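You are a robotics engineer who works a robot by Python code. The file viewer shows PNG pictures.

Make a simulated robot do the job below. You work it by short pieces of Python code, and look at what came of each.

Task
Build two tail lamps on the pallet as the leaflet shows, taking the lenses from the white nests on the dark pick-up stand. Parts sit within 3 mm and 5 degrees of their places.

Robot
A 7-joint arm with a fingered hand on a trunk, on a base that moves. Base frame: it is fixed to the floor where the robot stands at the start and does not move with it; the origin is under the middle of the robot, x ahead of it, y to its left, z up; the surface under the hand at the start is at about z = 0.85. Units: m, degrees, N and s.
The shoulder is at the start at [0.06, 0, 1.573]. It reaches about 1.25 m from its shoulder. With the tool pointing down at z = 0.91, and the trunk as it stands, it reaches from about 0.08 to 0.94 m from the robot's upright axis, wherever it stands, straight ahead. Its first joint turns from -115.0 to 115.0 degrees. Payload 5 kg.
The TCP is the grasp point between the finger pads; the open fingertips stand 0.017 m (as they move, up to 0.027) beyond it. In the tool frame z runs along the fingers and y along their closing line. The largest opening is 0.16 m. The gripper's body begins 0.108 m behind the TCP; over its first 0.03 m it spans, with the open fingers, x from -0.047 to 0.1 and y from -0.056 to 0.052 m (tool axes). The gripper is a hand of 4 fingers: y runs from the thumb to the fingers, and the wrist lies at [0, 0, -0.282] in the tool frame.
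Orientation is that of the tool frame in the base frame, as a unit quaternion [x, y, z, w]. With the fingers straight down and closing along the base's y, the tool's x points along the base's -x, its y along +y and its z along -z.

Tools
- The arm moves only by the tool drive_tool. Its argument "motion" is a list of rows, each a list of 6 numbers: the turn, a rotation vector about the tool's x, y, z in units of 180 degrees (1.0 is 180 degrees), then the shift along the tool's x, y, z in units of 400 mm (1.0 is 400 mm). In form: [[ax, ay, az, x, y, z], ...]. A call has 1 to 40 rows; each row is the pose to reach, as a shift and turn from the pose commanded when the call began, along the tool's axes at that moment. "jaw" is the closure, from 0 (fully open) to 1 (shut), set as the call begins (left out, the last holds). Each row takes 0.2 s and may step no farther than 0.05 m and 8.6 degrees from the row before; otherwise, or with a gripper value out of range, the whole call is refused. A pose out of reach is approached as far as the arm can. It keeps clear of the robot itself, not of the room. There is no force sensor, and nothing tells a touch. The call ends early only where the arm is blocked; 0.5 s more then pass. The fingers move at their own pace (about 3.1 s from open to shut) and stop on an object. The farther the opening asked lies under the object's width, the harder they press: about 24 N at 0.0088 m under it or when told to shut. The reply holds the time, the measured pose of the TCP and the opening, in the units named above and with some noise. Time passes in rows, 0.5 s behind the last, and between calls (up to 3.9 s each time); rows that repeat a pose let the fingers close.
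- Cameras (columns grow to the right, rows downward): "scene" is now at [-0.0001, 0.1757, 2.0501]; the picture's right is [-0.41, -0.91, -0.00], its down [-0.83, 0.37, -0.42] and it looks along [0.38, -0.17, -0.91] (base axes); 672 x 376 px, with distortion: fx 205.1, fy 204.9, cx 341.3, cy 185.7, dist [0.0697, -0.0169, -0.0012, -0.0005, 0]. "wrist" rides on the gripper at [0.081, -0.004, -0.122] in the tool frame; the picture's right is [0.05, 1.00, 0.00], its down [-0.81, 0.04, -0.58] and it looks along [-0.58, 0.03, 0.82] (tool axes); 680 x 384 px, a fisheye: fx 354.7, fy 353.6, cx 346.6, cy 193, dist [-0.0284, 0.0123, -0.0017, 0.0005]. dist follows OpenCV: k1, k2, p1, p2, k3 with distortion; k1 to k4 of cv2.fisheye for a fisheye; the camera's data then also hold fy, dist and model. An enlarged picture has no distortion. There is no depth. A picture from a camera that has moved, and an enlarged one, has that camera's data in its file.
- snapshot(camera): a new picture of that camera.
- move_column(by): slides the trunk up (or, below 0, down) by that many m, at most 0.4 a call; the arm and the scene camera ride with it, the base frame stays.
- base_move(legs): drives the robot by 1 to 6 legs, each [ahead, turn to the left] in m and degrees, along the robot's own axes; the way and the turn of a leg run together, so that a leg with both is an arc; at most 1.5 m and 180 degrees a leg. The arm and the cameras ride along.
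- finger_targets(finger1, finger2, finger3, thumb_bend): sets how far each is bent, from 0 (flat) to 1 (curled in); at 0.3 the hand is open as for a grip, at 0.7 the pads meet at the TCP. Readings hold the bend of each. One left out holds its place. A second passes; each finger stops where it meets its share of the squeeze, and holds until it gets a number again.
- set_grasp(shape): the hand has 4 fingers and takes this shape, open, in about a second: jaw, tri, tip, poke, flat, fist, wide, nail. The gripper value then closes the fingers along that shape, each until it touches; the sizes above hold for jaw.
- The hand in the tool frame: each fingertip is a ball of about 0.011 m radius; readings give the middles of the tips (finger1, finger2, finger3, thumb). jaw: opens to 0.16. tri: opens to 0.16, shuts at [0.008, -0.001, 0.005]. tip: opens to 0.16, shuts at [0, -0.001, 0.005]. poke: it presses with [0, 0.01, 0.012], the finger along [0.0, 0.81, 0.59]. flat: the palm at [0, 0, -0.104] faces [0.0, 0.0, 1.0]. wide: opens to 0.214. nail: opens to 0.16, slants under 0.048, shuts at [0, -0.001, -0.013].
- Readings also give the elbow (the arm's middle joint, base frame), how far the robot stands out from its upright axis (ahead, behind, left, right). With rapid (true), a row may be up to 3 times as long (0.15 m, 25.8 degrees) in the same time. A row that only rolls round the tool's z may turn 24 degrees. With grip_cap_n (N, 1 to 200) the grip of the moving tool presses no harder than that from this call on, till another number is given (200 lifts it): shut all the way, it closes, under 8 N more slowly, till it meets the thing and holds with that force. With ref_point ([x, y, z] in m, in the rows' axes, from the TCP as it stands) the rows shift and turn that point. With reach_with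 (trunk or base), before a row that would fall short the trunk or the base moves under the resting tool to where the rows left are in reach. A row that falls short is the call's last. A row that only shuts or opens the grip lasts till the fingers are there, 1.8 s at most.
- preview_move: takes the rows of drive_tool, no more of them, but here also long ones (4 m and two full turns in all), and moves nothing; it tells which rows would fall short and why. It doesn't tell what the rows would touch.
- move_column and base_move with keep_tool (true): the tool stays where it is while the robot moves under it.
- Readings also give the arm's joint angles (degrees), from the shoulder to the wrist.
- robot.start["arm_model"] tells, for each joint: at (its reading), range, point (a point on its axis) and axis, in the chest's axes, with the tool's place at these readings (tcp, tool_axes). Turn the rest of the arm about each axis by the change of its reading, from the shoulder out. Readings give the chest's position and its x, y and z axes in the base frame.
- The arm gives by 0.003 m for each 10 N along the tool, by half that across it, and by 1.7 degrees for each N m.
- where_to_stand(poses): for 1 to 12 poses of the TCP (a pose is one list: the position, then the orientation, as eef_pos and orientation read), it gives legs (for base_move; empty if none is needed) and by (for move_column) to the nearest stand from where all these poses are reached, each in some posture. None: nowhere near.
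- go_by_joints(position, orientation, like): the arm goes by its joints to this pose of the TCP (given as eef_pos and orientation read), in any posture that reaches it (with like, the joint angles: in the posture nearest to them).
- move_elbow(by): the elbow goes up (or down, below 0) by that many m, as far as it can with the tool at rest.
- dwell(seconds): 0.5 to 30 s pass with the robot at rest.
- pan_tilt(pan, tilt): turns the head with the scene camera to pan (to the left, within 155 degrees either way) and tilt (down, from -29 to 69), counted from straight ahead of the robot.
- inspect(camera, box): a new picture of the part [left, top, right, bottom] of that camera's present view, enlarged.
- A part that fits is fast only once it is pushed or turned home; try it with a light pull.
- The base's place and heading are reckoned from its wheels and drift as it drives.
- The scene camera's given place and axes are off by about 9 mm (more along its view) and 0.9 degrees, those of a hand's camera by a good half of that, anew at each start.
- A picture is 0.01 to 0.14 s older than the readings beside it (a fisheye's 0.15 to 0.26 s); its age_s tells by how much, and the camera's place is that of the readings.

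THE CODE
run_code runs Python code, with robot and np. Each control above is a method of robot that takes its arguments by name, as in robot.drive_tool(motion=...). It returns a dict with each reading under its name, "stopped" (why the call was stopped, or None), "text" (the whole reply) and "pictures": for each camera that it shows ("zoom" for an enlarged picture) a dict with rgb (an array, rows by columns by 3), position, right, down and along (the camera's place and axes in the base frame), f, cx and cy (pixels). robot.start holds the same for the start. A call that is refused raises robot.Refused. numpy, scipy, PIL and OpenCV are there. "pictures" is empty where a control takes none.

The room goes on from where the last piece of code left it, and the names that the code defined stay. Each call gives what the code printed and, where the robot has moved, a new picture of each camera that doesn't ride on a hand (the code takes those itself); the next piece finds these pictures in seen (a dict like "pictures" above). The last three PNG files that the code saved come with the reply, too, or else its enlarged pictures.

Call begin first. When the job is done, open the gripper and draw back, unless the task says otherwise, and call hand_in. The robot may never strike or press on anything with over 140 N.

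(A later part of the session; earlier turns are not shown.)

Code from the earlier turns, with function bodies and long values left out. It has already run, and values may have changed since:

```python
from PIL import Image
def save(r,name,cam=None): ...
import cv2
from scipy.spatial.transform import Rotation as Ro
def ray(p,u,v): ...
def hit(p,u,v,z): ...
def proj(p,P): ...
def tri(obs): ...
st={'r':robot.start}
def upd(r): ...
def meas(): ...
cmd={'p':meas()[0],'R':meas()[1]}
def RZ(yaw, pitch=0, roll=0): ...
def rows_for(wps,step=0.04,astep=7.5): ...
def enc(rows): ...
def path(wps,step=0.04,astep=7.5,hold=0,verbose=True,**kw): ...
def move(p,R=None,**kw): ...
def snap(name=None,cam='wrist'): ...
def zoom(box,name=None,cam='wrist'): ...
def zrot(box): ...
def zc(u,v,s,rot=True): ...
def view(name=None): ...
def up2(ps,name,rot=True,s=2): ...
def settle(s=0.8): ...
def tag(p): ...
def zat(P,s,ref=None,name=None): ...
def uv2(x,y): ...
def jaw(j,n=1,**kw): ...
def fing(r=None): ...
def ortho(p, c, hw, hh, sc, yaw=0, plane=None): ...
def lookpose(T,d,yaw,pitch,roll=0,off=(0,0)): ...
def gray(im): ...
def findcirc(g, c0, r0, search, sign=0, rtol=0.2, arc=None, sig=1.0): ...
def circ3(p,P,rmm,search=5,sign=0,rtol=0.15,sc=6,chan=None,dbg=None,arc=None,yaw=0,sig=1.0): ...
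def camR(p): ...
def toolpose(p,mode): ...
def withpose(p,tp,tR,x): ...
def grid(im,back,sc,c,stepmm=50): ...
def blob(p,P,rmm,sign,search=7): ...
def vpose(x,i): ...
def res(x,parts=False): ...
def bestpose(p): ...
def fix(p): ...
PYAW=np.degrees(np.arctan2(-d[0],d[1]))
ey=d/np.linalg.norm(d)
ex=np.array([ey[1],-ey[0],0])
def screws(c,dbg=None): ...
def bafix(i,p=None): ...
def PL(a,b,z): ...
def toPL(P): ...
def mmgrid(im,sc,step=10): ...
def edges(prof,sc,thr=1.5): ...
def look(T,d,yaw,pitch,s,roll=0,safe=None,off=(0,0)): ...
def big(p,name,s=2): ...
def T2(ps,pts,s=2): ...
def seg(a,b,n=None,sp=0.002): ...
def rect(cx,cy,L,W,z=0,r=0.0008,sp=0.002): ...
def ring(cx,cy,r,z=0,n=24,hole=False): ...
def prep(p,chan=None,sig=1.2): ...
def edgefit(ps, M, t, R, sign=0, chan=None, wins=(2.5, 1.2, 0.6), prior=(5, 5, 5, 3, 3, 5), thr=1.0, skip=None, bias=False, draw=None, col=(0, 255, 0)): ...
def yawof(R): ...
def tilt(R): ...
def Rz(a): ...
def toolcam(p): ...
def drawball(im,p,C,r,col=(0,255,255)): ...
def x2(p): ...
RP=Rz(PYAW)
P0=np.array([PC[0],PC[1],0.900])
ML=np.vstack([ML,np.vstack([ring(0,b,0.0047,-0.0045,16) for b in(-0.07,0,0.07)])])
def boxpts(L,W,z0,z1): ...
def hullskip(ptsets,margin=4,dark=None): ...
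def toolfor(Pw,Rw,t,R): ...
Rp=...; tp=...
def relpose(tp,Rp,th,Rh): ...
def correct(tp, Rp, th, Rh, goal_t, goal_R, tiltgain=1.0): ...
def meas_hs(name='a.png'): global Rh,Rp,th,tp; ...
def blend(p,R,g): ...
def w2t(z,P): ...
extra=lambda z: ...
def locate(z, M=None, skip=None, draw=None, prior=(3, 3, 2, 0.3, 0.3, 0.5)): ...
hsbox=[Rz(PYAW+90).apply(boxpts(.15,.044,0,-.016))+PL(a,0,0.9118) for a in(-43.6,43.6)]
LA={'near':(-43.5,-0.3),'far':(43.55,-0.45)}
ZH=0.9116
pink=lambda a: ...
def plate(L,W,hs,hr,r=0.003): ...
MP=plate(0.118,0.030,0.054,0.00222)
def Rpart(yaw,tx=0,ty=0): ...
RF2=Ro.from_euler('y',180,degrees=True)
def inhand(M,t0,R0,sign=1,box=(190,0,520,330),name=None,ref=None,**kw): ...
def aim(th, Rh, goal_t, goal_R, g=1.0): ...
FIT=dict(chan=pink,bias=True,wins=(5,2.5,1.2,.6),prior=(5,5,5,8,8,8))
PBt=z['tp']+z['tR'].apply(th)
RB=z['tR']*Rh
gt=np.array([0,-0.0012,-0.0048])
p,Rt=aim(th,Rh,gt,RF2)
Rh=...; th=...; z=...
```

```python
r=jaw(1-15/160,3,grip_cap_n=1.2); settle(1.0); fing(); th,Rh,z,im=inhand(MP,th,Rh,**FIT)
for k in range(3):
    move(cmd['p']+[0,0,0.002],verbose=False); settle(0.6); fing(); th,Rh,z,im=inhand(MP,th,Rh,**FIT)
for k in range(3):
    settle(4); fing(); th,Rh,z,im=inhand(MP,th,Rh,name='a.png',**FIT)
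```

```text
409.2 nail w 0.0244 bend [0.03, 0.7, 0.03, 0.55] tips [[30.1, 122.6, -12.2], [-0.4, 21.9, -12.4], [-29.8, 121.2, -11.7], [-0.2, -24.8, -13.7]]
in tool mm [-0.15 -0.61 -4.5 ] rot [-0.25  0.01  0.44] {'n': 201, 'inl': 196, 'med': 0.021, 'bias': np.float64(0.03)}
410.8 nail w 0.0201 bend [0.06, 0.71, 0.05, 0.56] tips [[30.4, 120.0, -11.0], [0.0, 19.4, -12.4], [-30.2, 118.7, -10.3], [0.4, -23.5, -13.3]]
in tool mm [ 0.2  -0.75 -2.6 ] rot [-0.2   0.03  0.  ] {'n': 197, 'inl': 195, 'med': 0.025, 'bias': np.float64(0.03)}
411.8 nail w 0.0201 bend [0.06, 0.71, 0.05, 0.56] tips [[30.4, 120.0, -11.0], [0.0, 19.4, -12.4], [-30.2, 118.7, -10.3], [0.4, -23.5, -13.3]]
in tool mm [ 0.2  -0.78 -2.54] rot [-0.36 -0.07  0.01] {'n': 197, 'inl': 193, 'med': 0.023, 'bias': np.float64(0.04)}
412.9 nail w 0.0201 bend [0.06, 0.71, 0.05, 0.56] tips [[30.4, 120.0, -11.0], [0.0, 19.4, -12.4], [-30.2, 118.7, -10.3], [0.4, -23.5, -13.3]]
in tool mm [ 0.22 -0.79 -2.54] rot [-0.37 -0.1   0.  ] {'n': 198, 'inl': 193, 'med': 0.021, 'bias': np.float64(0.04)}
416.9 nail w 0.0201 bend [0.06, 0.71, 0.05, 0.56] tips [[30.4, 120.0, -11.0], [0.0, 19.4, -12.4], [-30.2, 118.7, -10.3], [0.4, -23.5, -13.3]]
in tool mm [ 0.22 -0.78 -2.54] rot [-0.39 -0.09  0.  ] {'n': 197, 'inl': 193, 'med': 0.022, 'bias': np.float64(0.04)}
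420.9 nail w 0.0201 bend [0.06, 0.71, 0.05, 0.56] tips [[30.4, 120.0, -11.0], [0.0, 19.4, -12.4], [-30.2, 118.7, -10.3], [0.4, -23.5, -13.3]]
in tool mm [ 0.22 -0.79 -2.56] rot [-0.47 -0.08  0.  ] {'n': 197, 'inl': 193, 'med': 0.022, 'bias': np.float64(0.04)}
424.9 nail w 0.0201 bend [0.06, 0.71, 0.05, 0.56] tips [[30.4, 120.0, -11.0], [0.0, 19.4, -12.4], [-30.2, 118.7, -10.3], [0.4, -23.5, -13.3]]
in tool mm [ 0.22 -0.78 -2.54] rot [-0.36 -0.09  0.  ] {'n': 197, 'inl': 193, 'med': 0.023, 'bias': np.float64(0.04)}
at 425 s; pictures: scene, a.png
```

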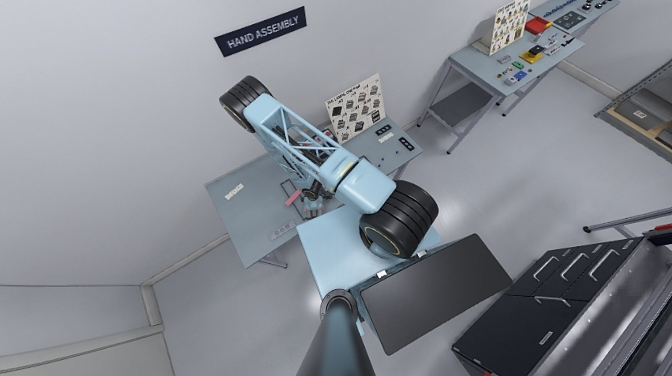

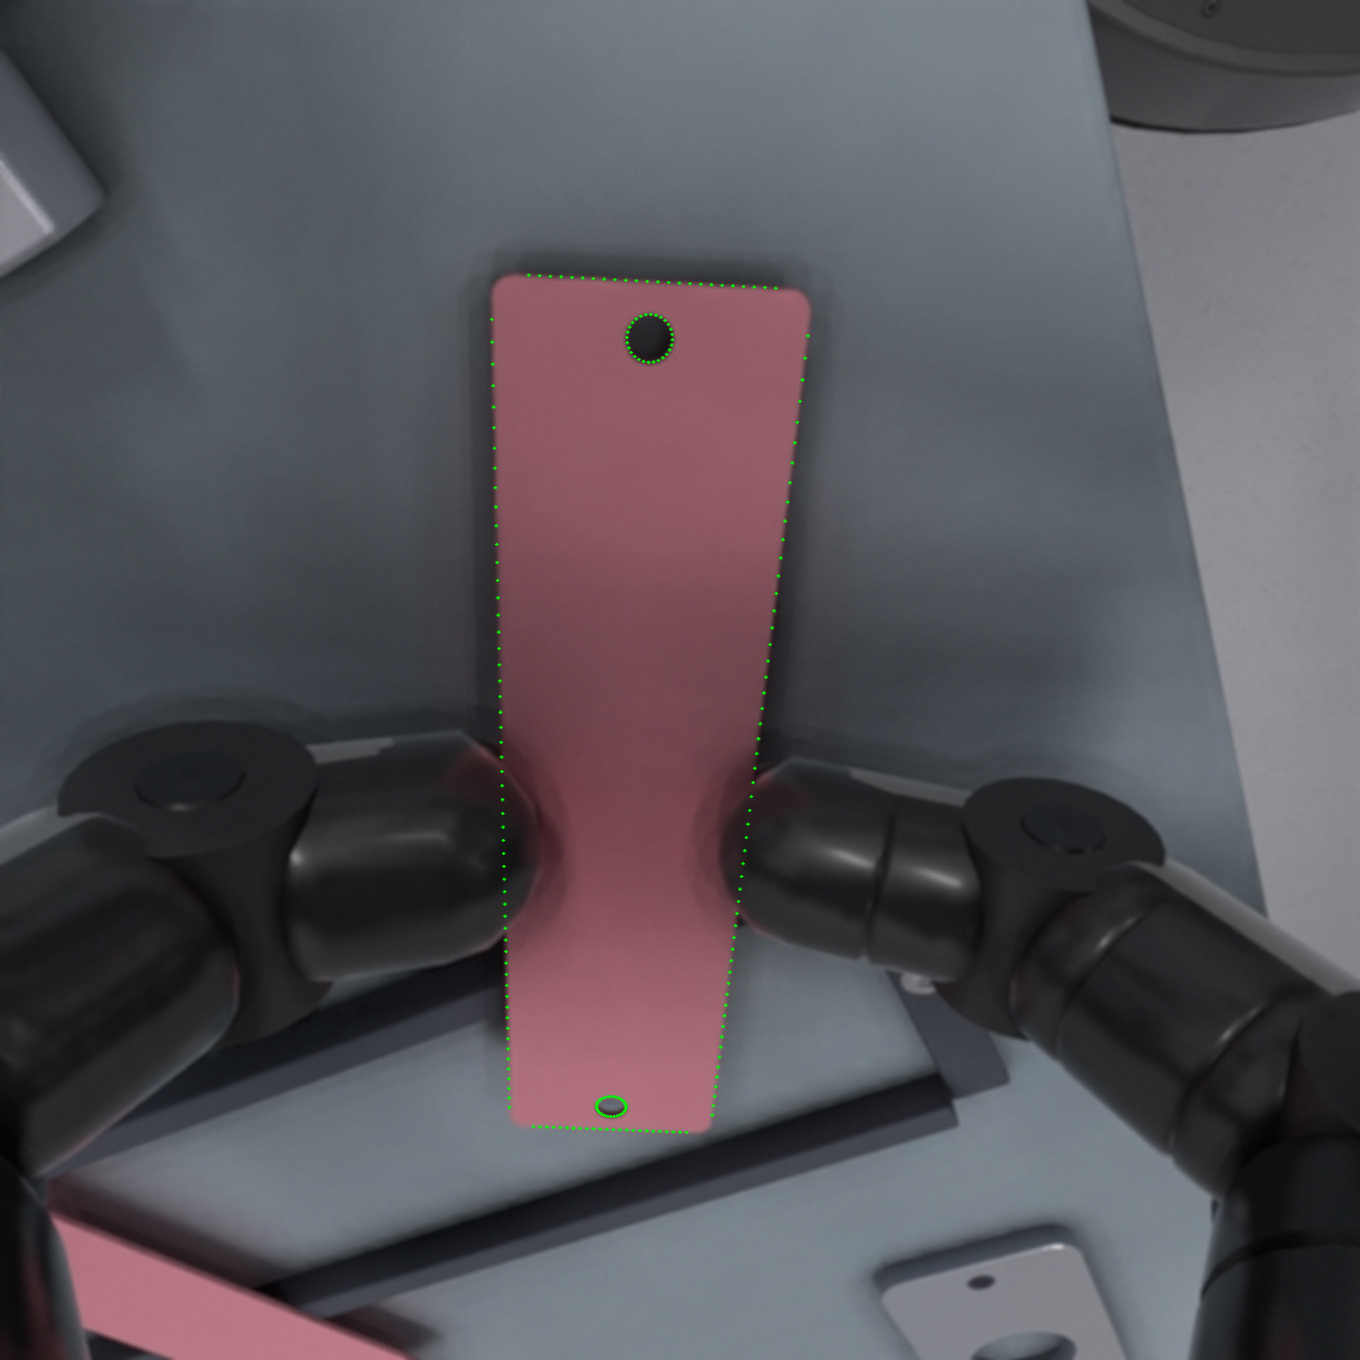

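```python
def xf(M,t,R): return np.hstack([R.apply(M[:,:3])+t,R.apply(M[:,3:])])
RL=Rz(90+0.12)
def LT(l,h=0): return np.array([LA[l][0]/1000,LA[l][1]/1000,ZH-0.9+h/1000])
MH3=np.vstack([rect(0,0,0.1497,0.0437)]+[ring(s*0.068,0,0.0016,0.032,24) for s in(1,-1)])
MWh=np.vstack([xf(MH3,LT(l),RL) for l in LA]); 
MW=np.vstack([ML,MWh]); isloc=np.r_[np.ones(len(ML),bool),np.zeros(len(MWh),bool)]
def fitworld(z,held=(),draw=None,M=None,mask=None):
    zt=toolcam(z); tp,Rp=z['tR'].inv().apply(P0-z['tp']),z['tR'].inv()*RP
    M=MW if M is None else M; mask=isloc if mask is None else mask
    for wins in((2.5,1.2),(0.8,0.5)):
        hb=[Rp.apply(RL.apply(boxpts(.15,.044,0,-.016))+LT(l))+tp for l in LA]
        s1=hullskip(hb,3); s2=hullskip(list(held),4,dark=52)
        sk=lambda p,uv,P:(s1(p,uv,P)&mask)|s2(p,uv,P)
        Rn=z['tR'].inv()*RP; yaw=(Rp*Rn.inv()).as_rotvec()[2]; Rp=Ro.from_rotvec([0,0,yaw])*Rn
        tp,Rp,info=edgefit([zt],M,tp,Rp,1,skip=sk,draw=draw if wins[0]<1 else None,col=(255,255,0),prior=(3,3,1.5,.06,.06,1),wins=wins)
    return tp,Rp,info
def dot(im,p,P,col=(255,0,0),r=3):
    s=im.shape[1]/p['rgb'].shape[1]
    for q in proj(p,np.atleast_2d(P)): cv2.circle(im,tuple(int(v) for v in ((q+.5)*s-.5)*16),r*16,col,-1,cv2.LINE_AA,4)
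def meas_pl(l,M,dims,fit,name='a.png',hs=0.054,ph=0.010):
    global th,Rh,tp,Rp
    th,Rh,z,im=inhand(M,th,Rh,**fit)
    tp,Rp,info=fitworld(z,[Rh.apply(boxpts(dims[0],dims[1],0,-dims[2]))+th],[im])
    t,R=relpose(tp,Rp,th,Rh); t=RL.inv().apply(t-LT(l)); R=RL.inv()*R
    if R.apply([1,0,0])[0]<0: R=R*Rz(180)
    e=[(t+R.apply([s*hs,0,-dims[2]])-[s*hs,0,0])*1000 for s in(-1,1)]
    print(' lamp frame: centre',(t*1000).round(2),'rot',np.degrees(R.as_rotvec()).round(2),'holes (underside) vs pins',np.round(e,2).tolist(),info)
    dot(im,toolcam(z),Rp.apply(RL.apply([[s*hs,0,ph] for s in(-1,1)])+LT(l))+tp)
    if name: Image.fromarray(im).save(name)
    return t,R,np.array(e),z,im
move(cmd['p']+[0,0,0.02],step=0.006,verbose=False)
p,Rt=toolfor(RP.apply(LT('far',15))+P0,RP*RL,th,Rh)
path([([cmd['p'][0],cmd['p'][1],0.965],None),([p[0],p[1],0.965],Rt)],step=0.015,astep=3); settle(); fing()
FIT=dict(chan=pink,bias=True,wins=(2.5,1.2,.6),prior=(5,5,5,8,8,8))
PD=(0.118,0.030,0.001)
t,R,e,z,im=meas_pl('far',MP,PD,FIT); print(st['r']['joint angles'],st['r']['elbow'])
```

```text
t 431.0 pos [0.5875 0.0007 0.9657] err mm [ 0.8 -0.3  0.7] rot err [ 0.14 -0.03 -0.1 ] w 0.0201
431.8 nail w 0.0201 bend [0.06, 0.71, 0.05, 0.56] tips [[30.4, 120.0, -11.0], [0.0, 19.4, -12.4], [-30.2, 118.7, -10.3], [0.4, -23.5, -13.3]]
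in tool mm [ 0.2  -0.77 -2.57] rot [-0.04 -0.17 -0.02] {'n': 196, 'inl': 191, 'med': 0.055, 'bias': np.float64(0.02)}
 lamp frame: centre [-0.05 -0.65 56.43] rot [-0.35 -0.24 -0.43] holes (underside) vs pins [[-0.05, -0.25, 55.2], [-0.05, -1.06, 55.66]] {'n': 245, 'inl': 164, 'med': 0.121, 'bias': np.float64(-0.0)}
[0.2, 67.5, 0.3, 112.0, -64.0, 0.2, -126.7] [0.5393, 0.0002, 1.71]
at 432 s; pictures: scene, a.png
```

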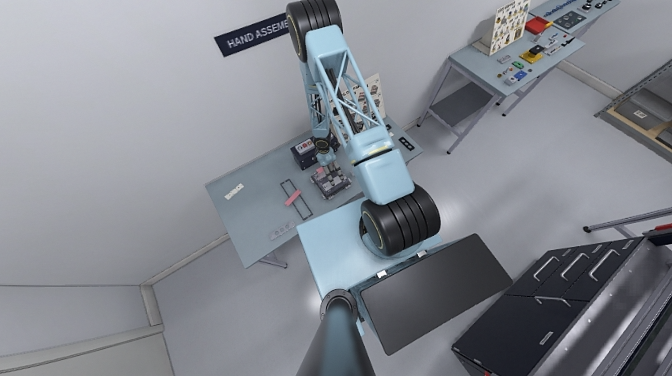

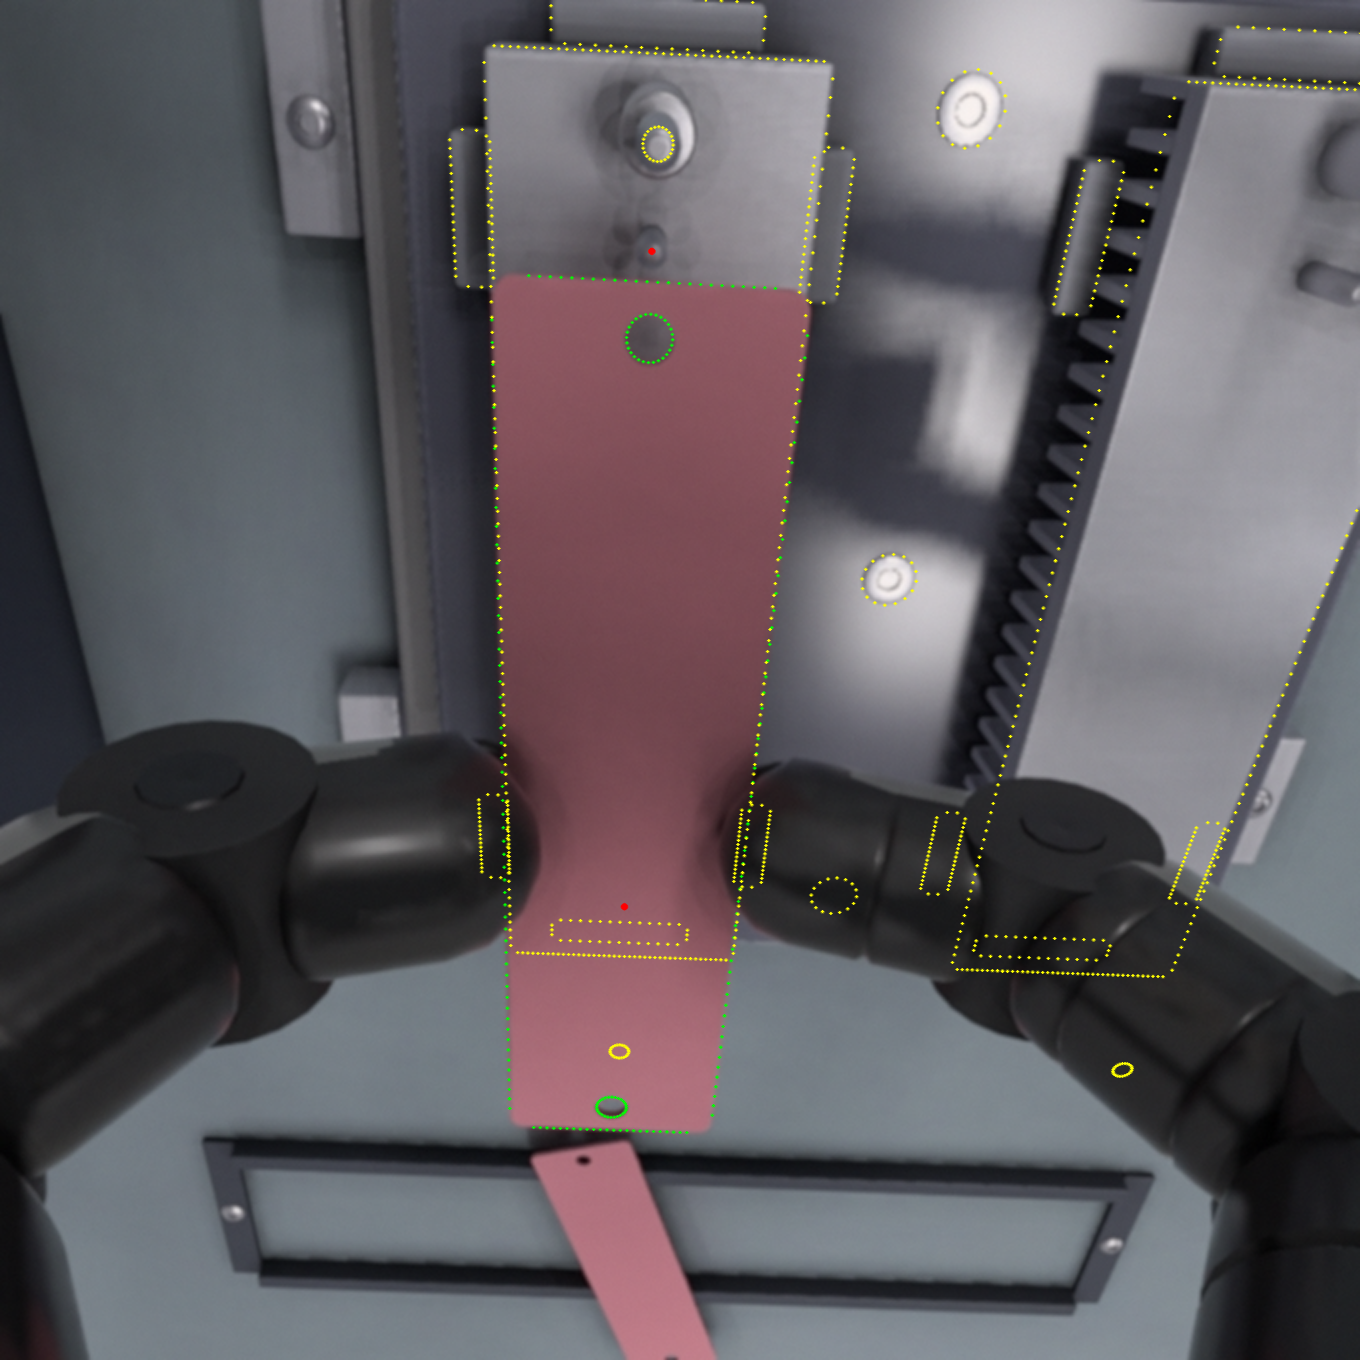

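```python
w=view('w.png')
z2=fix(tag(zoom([420,0,680,260]))); im=x2(z2); zt=toolcam(z2)
for q in proj(zt,Rp.apply(MW[:,:3])+tp):
    if np.all(np.abs(q)<3000): cv2.circle(im,tuple(int(v) for v in (q*2+.5)*16),16,(255,255,0),-1,cv2.LINE_AA,4)
Image.fromarray(im).save('a.png')
```

```text
at 432 s; pictures: w.png, a.png
```

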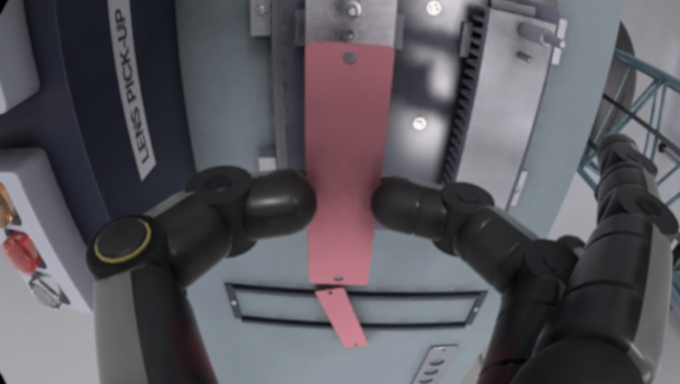

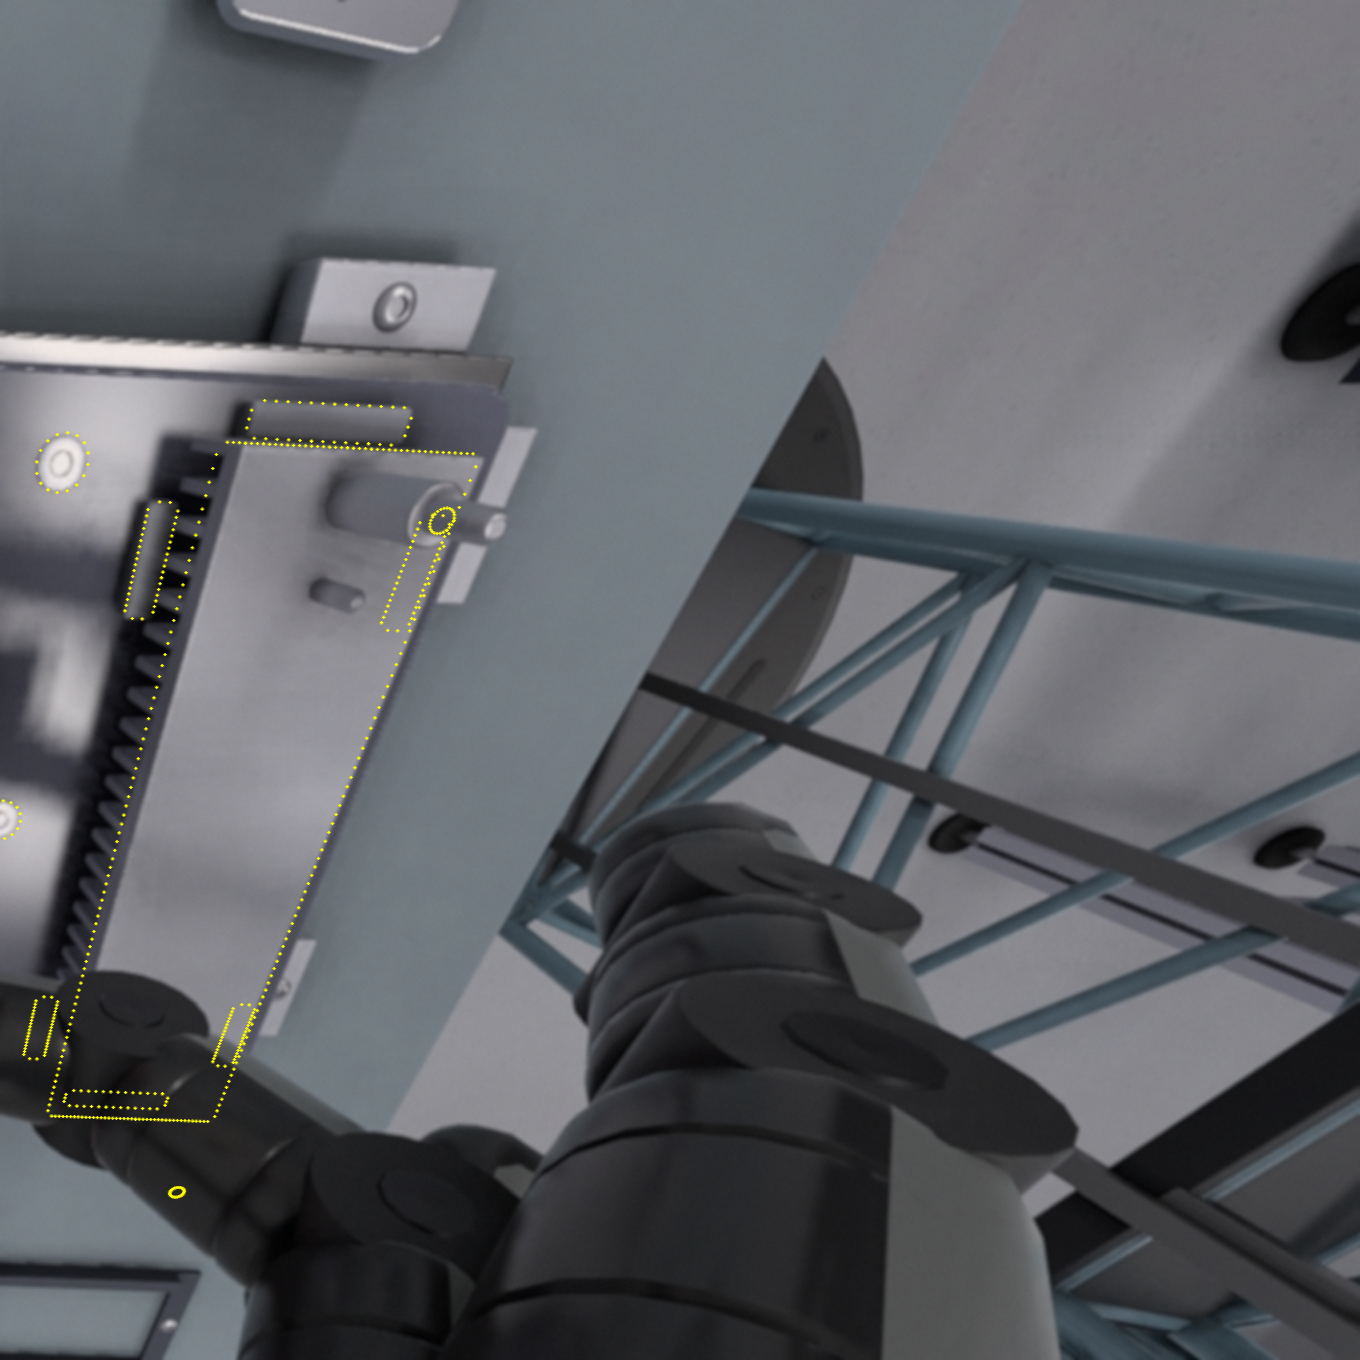

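```python
PK=np.array([0.427,0.2157,0.8592])
p,Rt=toolfor(PK,Rz(100.4),th,Rh)
path([([p[0],p[1],0.965],Rt),(p+[0,0,0.02],Rt)],step=0.015,astep=3); move(p+[0,0,0.004],Rt,step=0.006); settle()
th,Rh,z,im=inhand(MP,th,Rh,name='a.png',**FIT)
move(p,Rt,step=0.002); settle(0.5); th,Rh,z,im=inhand(MP,th,Rh,**FIT)
jaw(0.75,2,grip_cap_n=5); settle(0.5); fing(); th,Rh,z,im=inhand(MP,th,Rh,**FIT)
move(cmd['p']+[0,0,0.01],step=0.005,verbose=False); move(cmd['p']+[0,0,0.02],verbose=False); settle()
th,Rh,z,im=inhand(MP,th+[0,0,0.03],Rh,name='b.png',**FIT); PBt=z['tp']+z['tR'].apply(th); RB=z['tR']*Rh; print(PBt,yawof(RB),tilt(RB))
```

```text
t 437.0 pos [0.4258 0.2159 0.8767] err mm [-0.4  0.1  0.1] rot err [ 0.1  -0.18  0.08] w 0.0187
t 438.1 pos [0.4272 0.2153 0.8602] err mm [ 1.  -0.5 -0.4] rot err [ 0.1  -0.18  0.08] w 0.0161
in tool mm [ 0.06 -2.33 -1.81] rot [-0.09  2.23  0.64] {'n': 44, 'inl': 42, 'med': 0.015, 'bias': np.float64(-0.0)}
t 439.8 pos [0.427  0.2156 0.8582] err mm [ 0.8 -0.2  1.6] rot err [ 0.18 -0.25  0.08] w 0.0165
in tool mm [-0.8  -6.08 -0.6 ] rot [-0.57 -0.33  0.46] {'n': 134, 'inl': 127, 'med': 0.035, 'bias': np.float64(0.12)}
442.6 nail w 0.0402 bend [0.02, 0.65, 0.02, 0.5] tips [[30.1, 125.0, -15.0], [0.2, 30.4, -11.7], [-30.0, 123.5, -15.4], [-0.9, -32.4, -13.9]]
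in tool mm [-0.12 -5.98 -3.59] rot [2.78 1.74 3.67] {'n': 46, 'inl': 35, 'med': 0.06, 'bias': np.float64(0.0)}
in tool mm [-0.63 -2.57 25.4 ] rot [-0.01  1.59  0.66] {'n': 40, 'inl': 32, 'med': 0.028, 'bias': np.float64(-0.07)}
[0.4289 0.216  0.862 ] 99.84595103986057 [-1.6704 -0.2056]
at 445 s; pictures: scene, a.png, b.png
```

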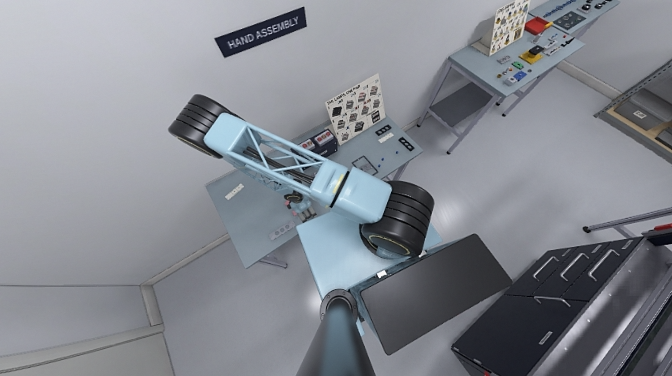

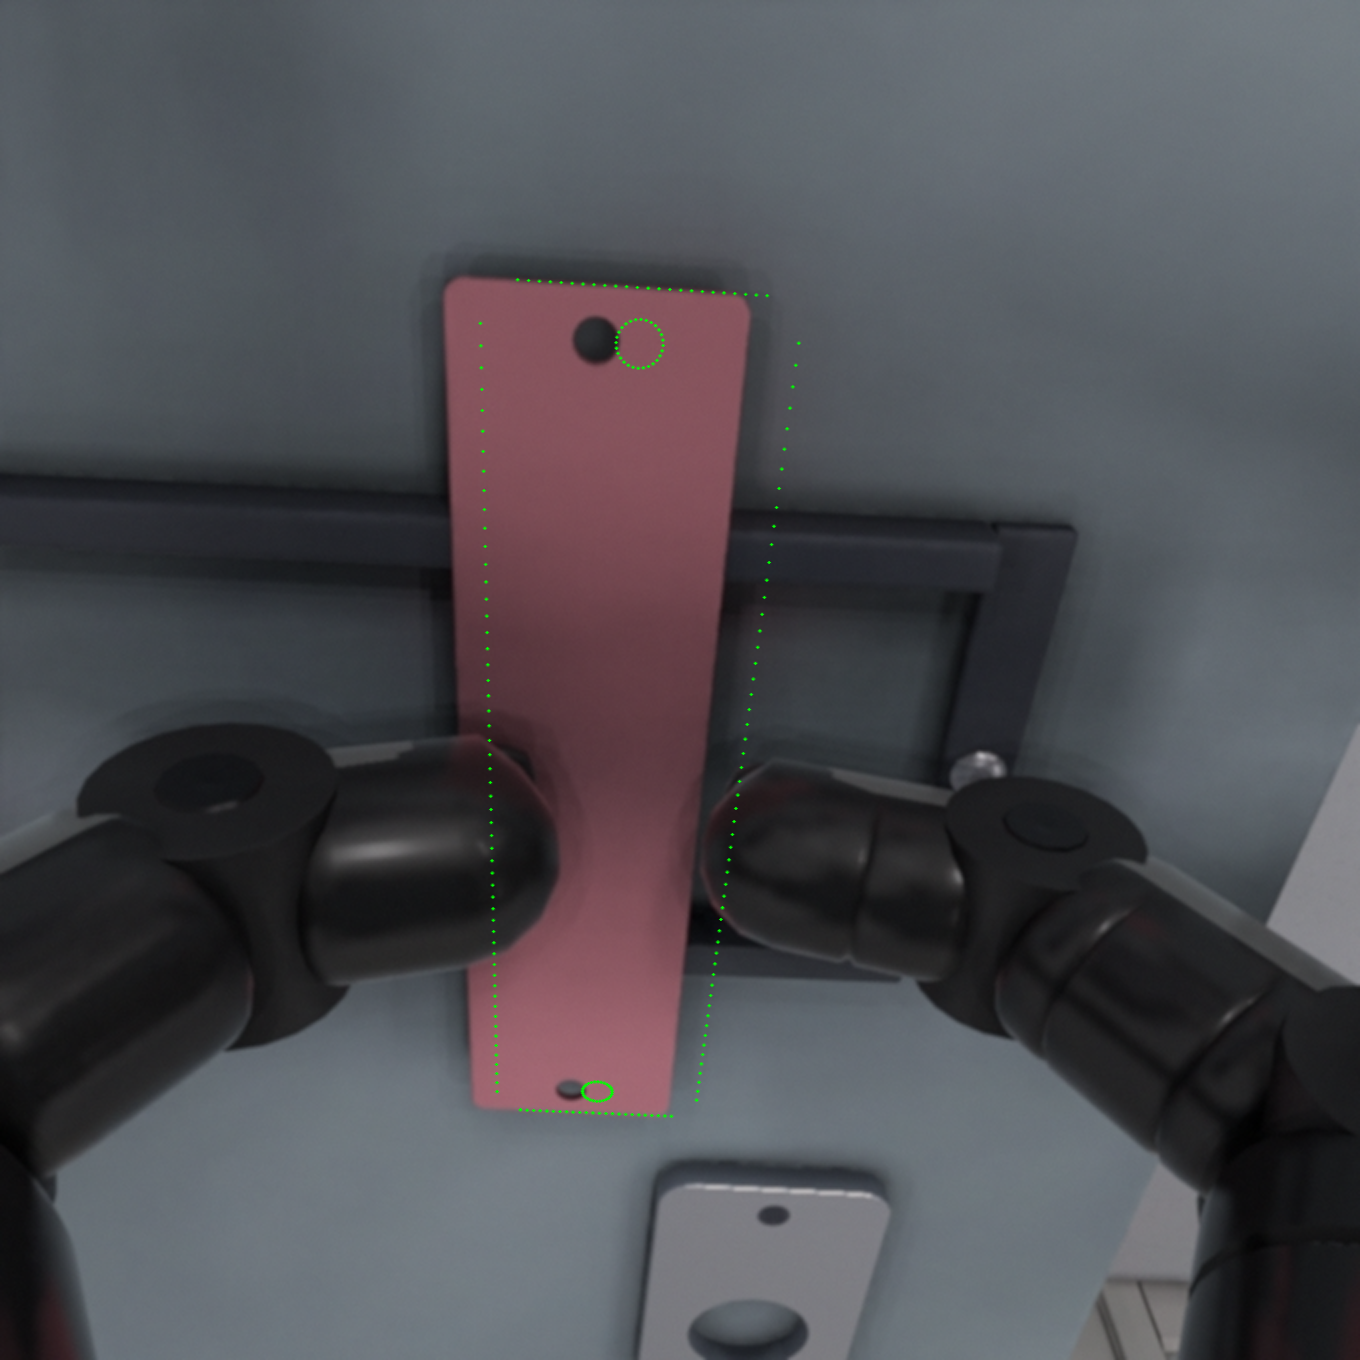

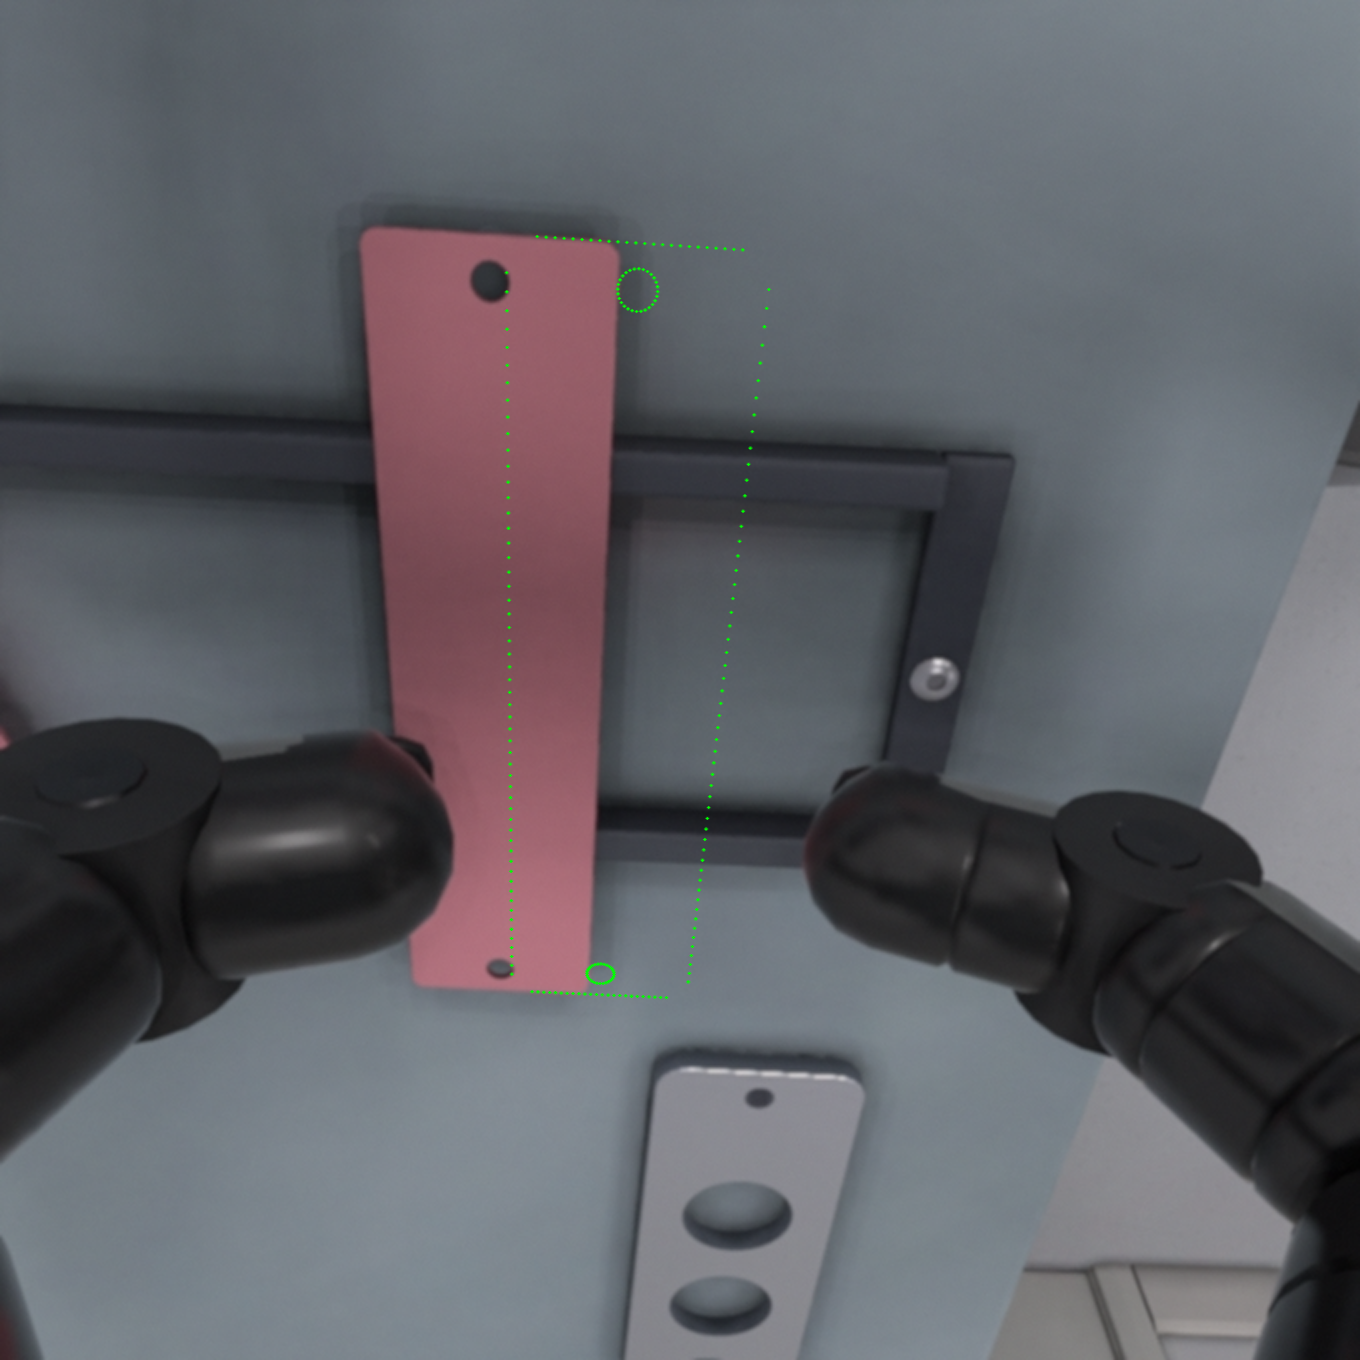

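```python
th,Rh,z,im=inhand(MP,[0,-0.019,0.028],RF2,chan=pink,bias=True,wins=(5,2.5,1.2,.6)); PBt=z['tp']+z['tR'].apply(th); RB=z['tR']*Rh; print(PBt,yawof(RB),tilt(RB))
move(cmd['p']+[0,0,0.12],verbose=False); r=upd(robot.set_grasp(shape='jaw'))
Tn=PL(-44,0,0.913)
pv=[look(Tn,0.30,PYAW+90,-20,240),look(Tn,0.30,PYAW,-25,240),look(Tn,0.30,PYAW-90,-20,240)]
ims=[]
for i,z in enumerate(pv):
    im=x2(z); q=locate(z,skip=hullskip([hsbox[1],hsbox[0]-ex*0.003+[0,0,0.003]],3),draw=[im]); pv[i]=q; print(q['info'],q['shift']); ims.append(im)
R_=Ro.from_rotvec(-ey*np.radians(6.5))*Rz(PYAW+90)
t,R,info=edgefit(pv,MH3,PL(-45,0,0.914),R_,1,draw=ims,prior=(3,3,3,4,4,2),wins=(3,1.5,.7)); print(toPL(t),yawof(R)-90-PYAW,tilt(R),info); HSt,HSR=t,R
Image.fromarray(ims[0]).save('a.png'); Image.fromarray(ims[2]).save('b.png')
```

```text
in tool mm [ -1.4  -19.73  28.46] rot [-0.44 -0.24  0.49] {'n': 197, 'inl': 194, 'med': 0.029, 'bias': np.float64(0.07)}
[0.4456 0.2199 0.859 ] 100.01733261507265 [0.1558 0.2378]
{'n': 211, 'inl': 162, 'med': 0.072, 'bias': np.float64(0.0)} [-0.7574 -0.3523  0.3529]
{'n': 193, 'inl': 160, 'med': 0.065, 'bias': np.float64(-0.0)} [-0.4287 -0.9184  0.3502]
{'n': 211, 'inl': 168, 'med': 0.065, 'bias': np.float64(-0.0)} [-0.8117 -0.2632  0.5079]
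[-43.9298  -0.1657   0.9139] -0.7156890958452617 [ 0.2173 -8.8206] {'n': 793, 'inl': 653, 'med': 0.097, 'bias': np.float64(-0.0)}
at 457 s; pictures: scene, a.png, b.png
```

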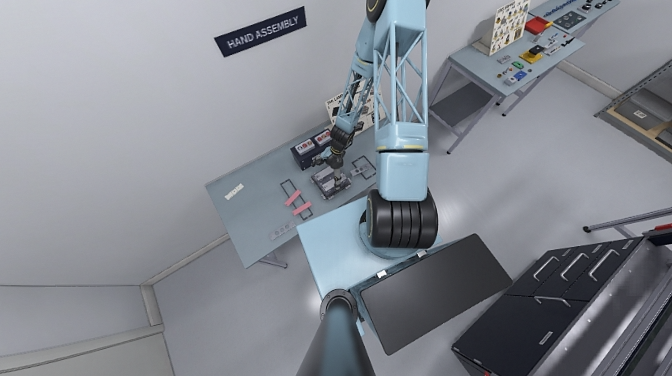

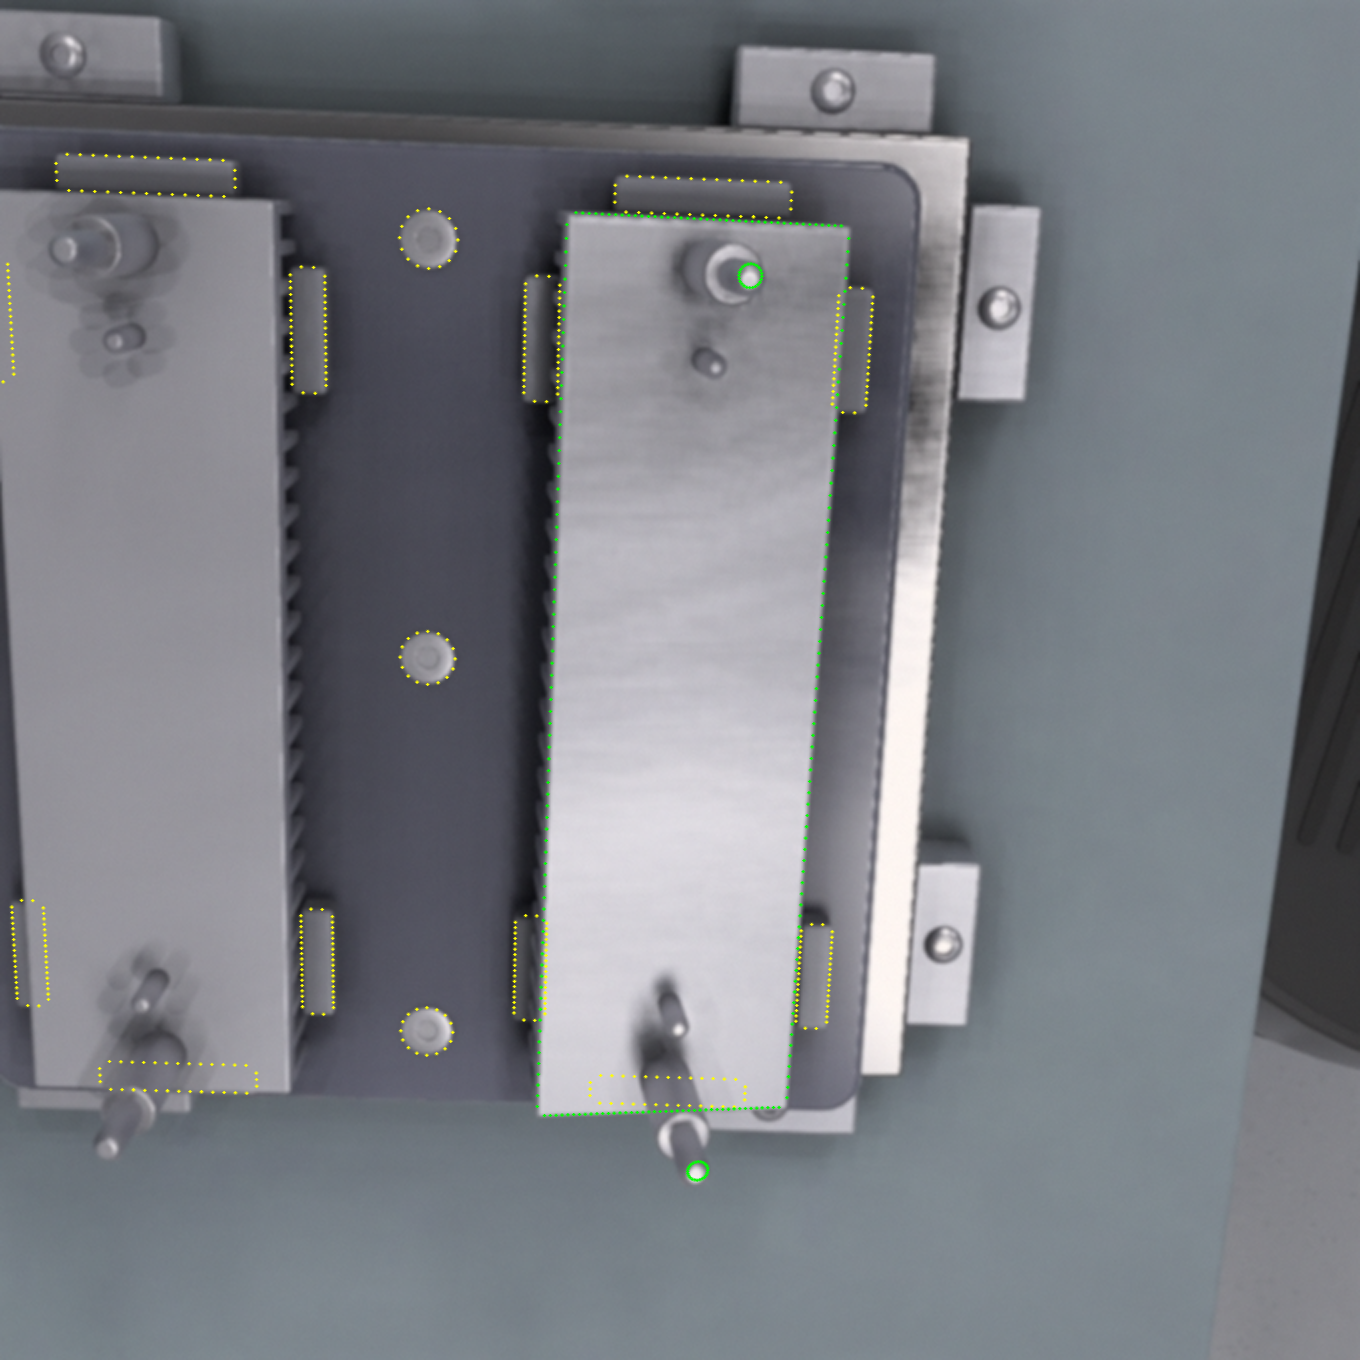

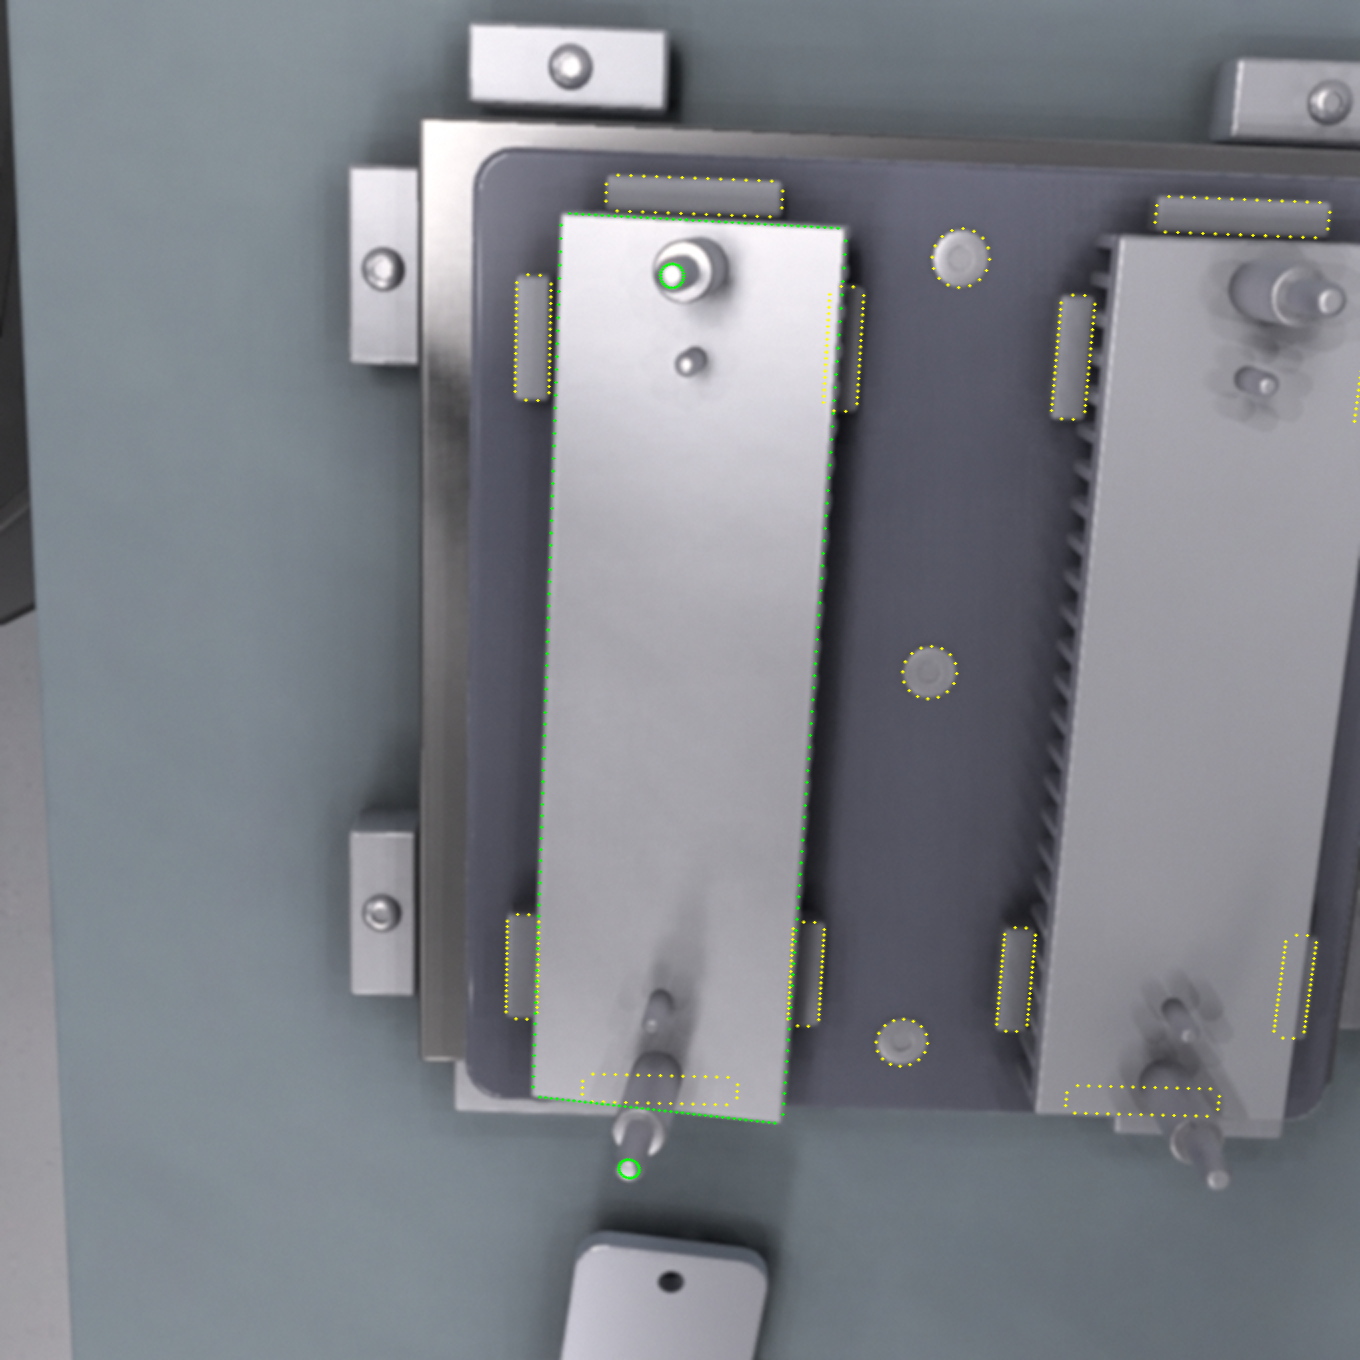

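```python
jaw(0.6,2,grip_cap_n=18); settle(0.5); fing()
Rg=RZ(PYAW-90); g0=PL(-44.3,5,0.9142)
move(g0+[0,0,0.08],Rg,verbose=False); r=upd(robot.move_elbow(by=0.3)); print(r['joint angles'],r['elbow'])
move(g0+[0,0,0.025],Rg,step=0.02,verbose=False); settle()
extra=lambda z:[w2t(z,hsbox[1])]
th,Rh=cmd['R'].inv().apply(HSt-cmd['p']),cmd['R'].inv()*HSR
z=meas_hs()
print('tool in pallet',Rp.inv().apply(-tp)*1000)
err=Rp.inv().apply(-tp)-np.array([-0.0443,0.005,0.0392]); g0=g0-RP.apply(err)
move(g0,Rg,step=0.005); settle(); th,Rh=cmd['R'].inv().apply(HSt-cmd['p']),cmd['R'].inv()*HSR; z=meas_hs('b.png'); print('tool in pallet',Rp.inv().apply(-tp)*1000)
```

```text
460.3 jaw w 0.0642 bend [0.54, 0.54, 0.54, 0.54] tips [[30.0, 43.3, 6.2], [-0.1, 42.9, 6.0], [-30.4, 42.6, 6.4], [0.3, -45.1, 4.7]]
[7.4, 64.1, 6.0, 124.6, 30.7, -10.1, -45.9] [0.5243, -0.0555, 1.7343]
in tool mm [-5.61 -2.2  24.08] rot [-7.75  0.21  0.71] {'n': 268, 'inl': 246, 'med': 0.075, 'bias': np.float64(-0.17)}
{'n': 162, 'inl': 141, 'med': 0.035, 'bias': np.float64(-0.0)}
part in pallet frame [-44.07   0.05  15.27] [ 0.52 -8.1  -0.84] bottom centre [-41.81   0.18  -0.57]
tool in pallet [-42.0103   5.5255  39.3956]
t 465.8 pos [ 0.4977 -0.0098  0.914 ] err mm [-0.3  0.9 -0. ] rot err [ 0.25 -0.06  0.34] w 0.0642
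in tool mm [-5.92  1.29 -0.28] rot [-7.89  0.    0.67] {'n': 243, 'inl': 230, 'med': 0.049, 'bias': np.float64(-0.12)}
{'n': 127, 'inl': 106, 'med': 0.05, 'bias': np.float64(-0.0)}
part in pallet frame [-44.14  -0.05  14.79] [ 0.21 -8.3  -0.81] bottom centre [-41.83  -0.    -1.04]
tool in pallet [-45.4155   5.8801  14.5243]
at 467 s; pictures: scene, a.png, b.png
```

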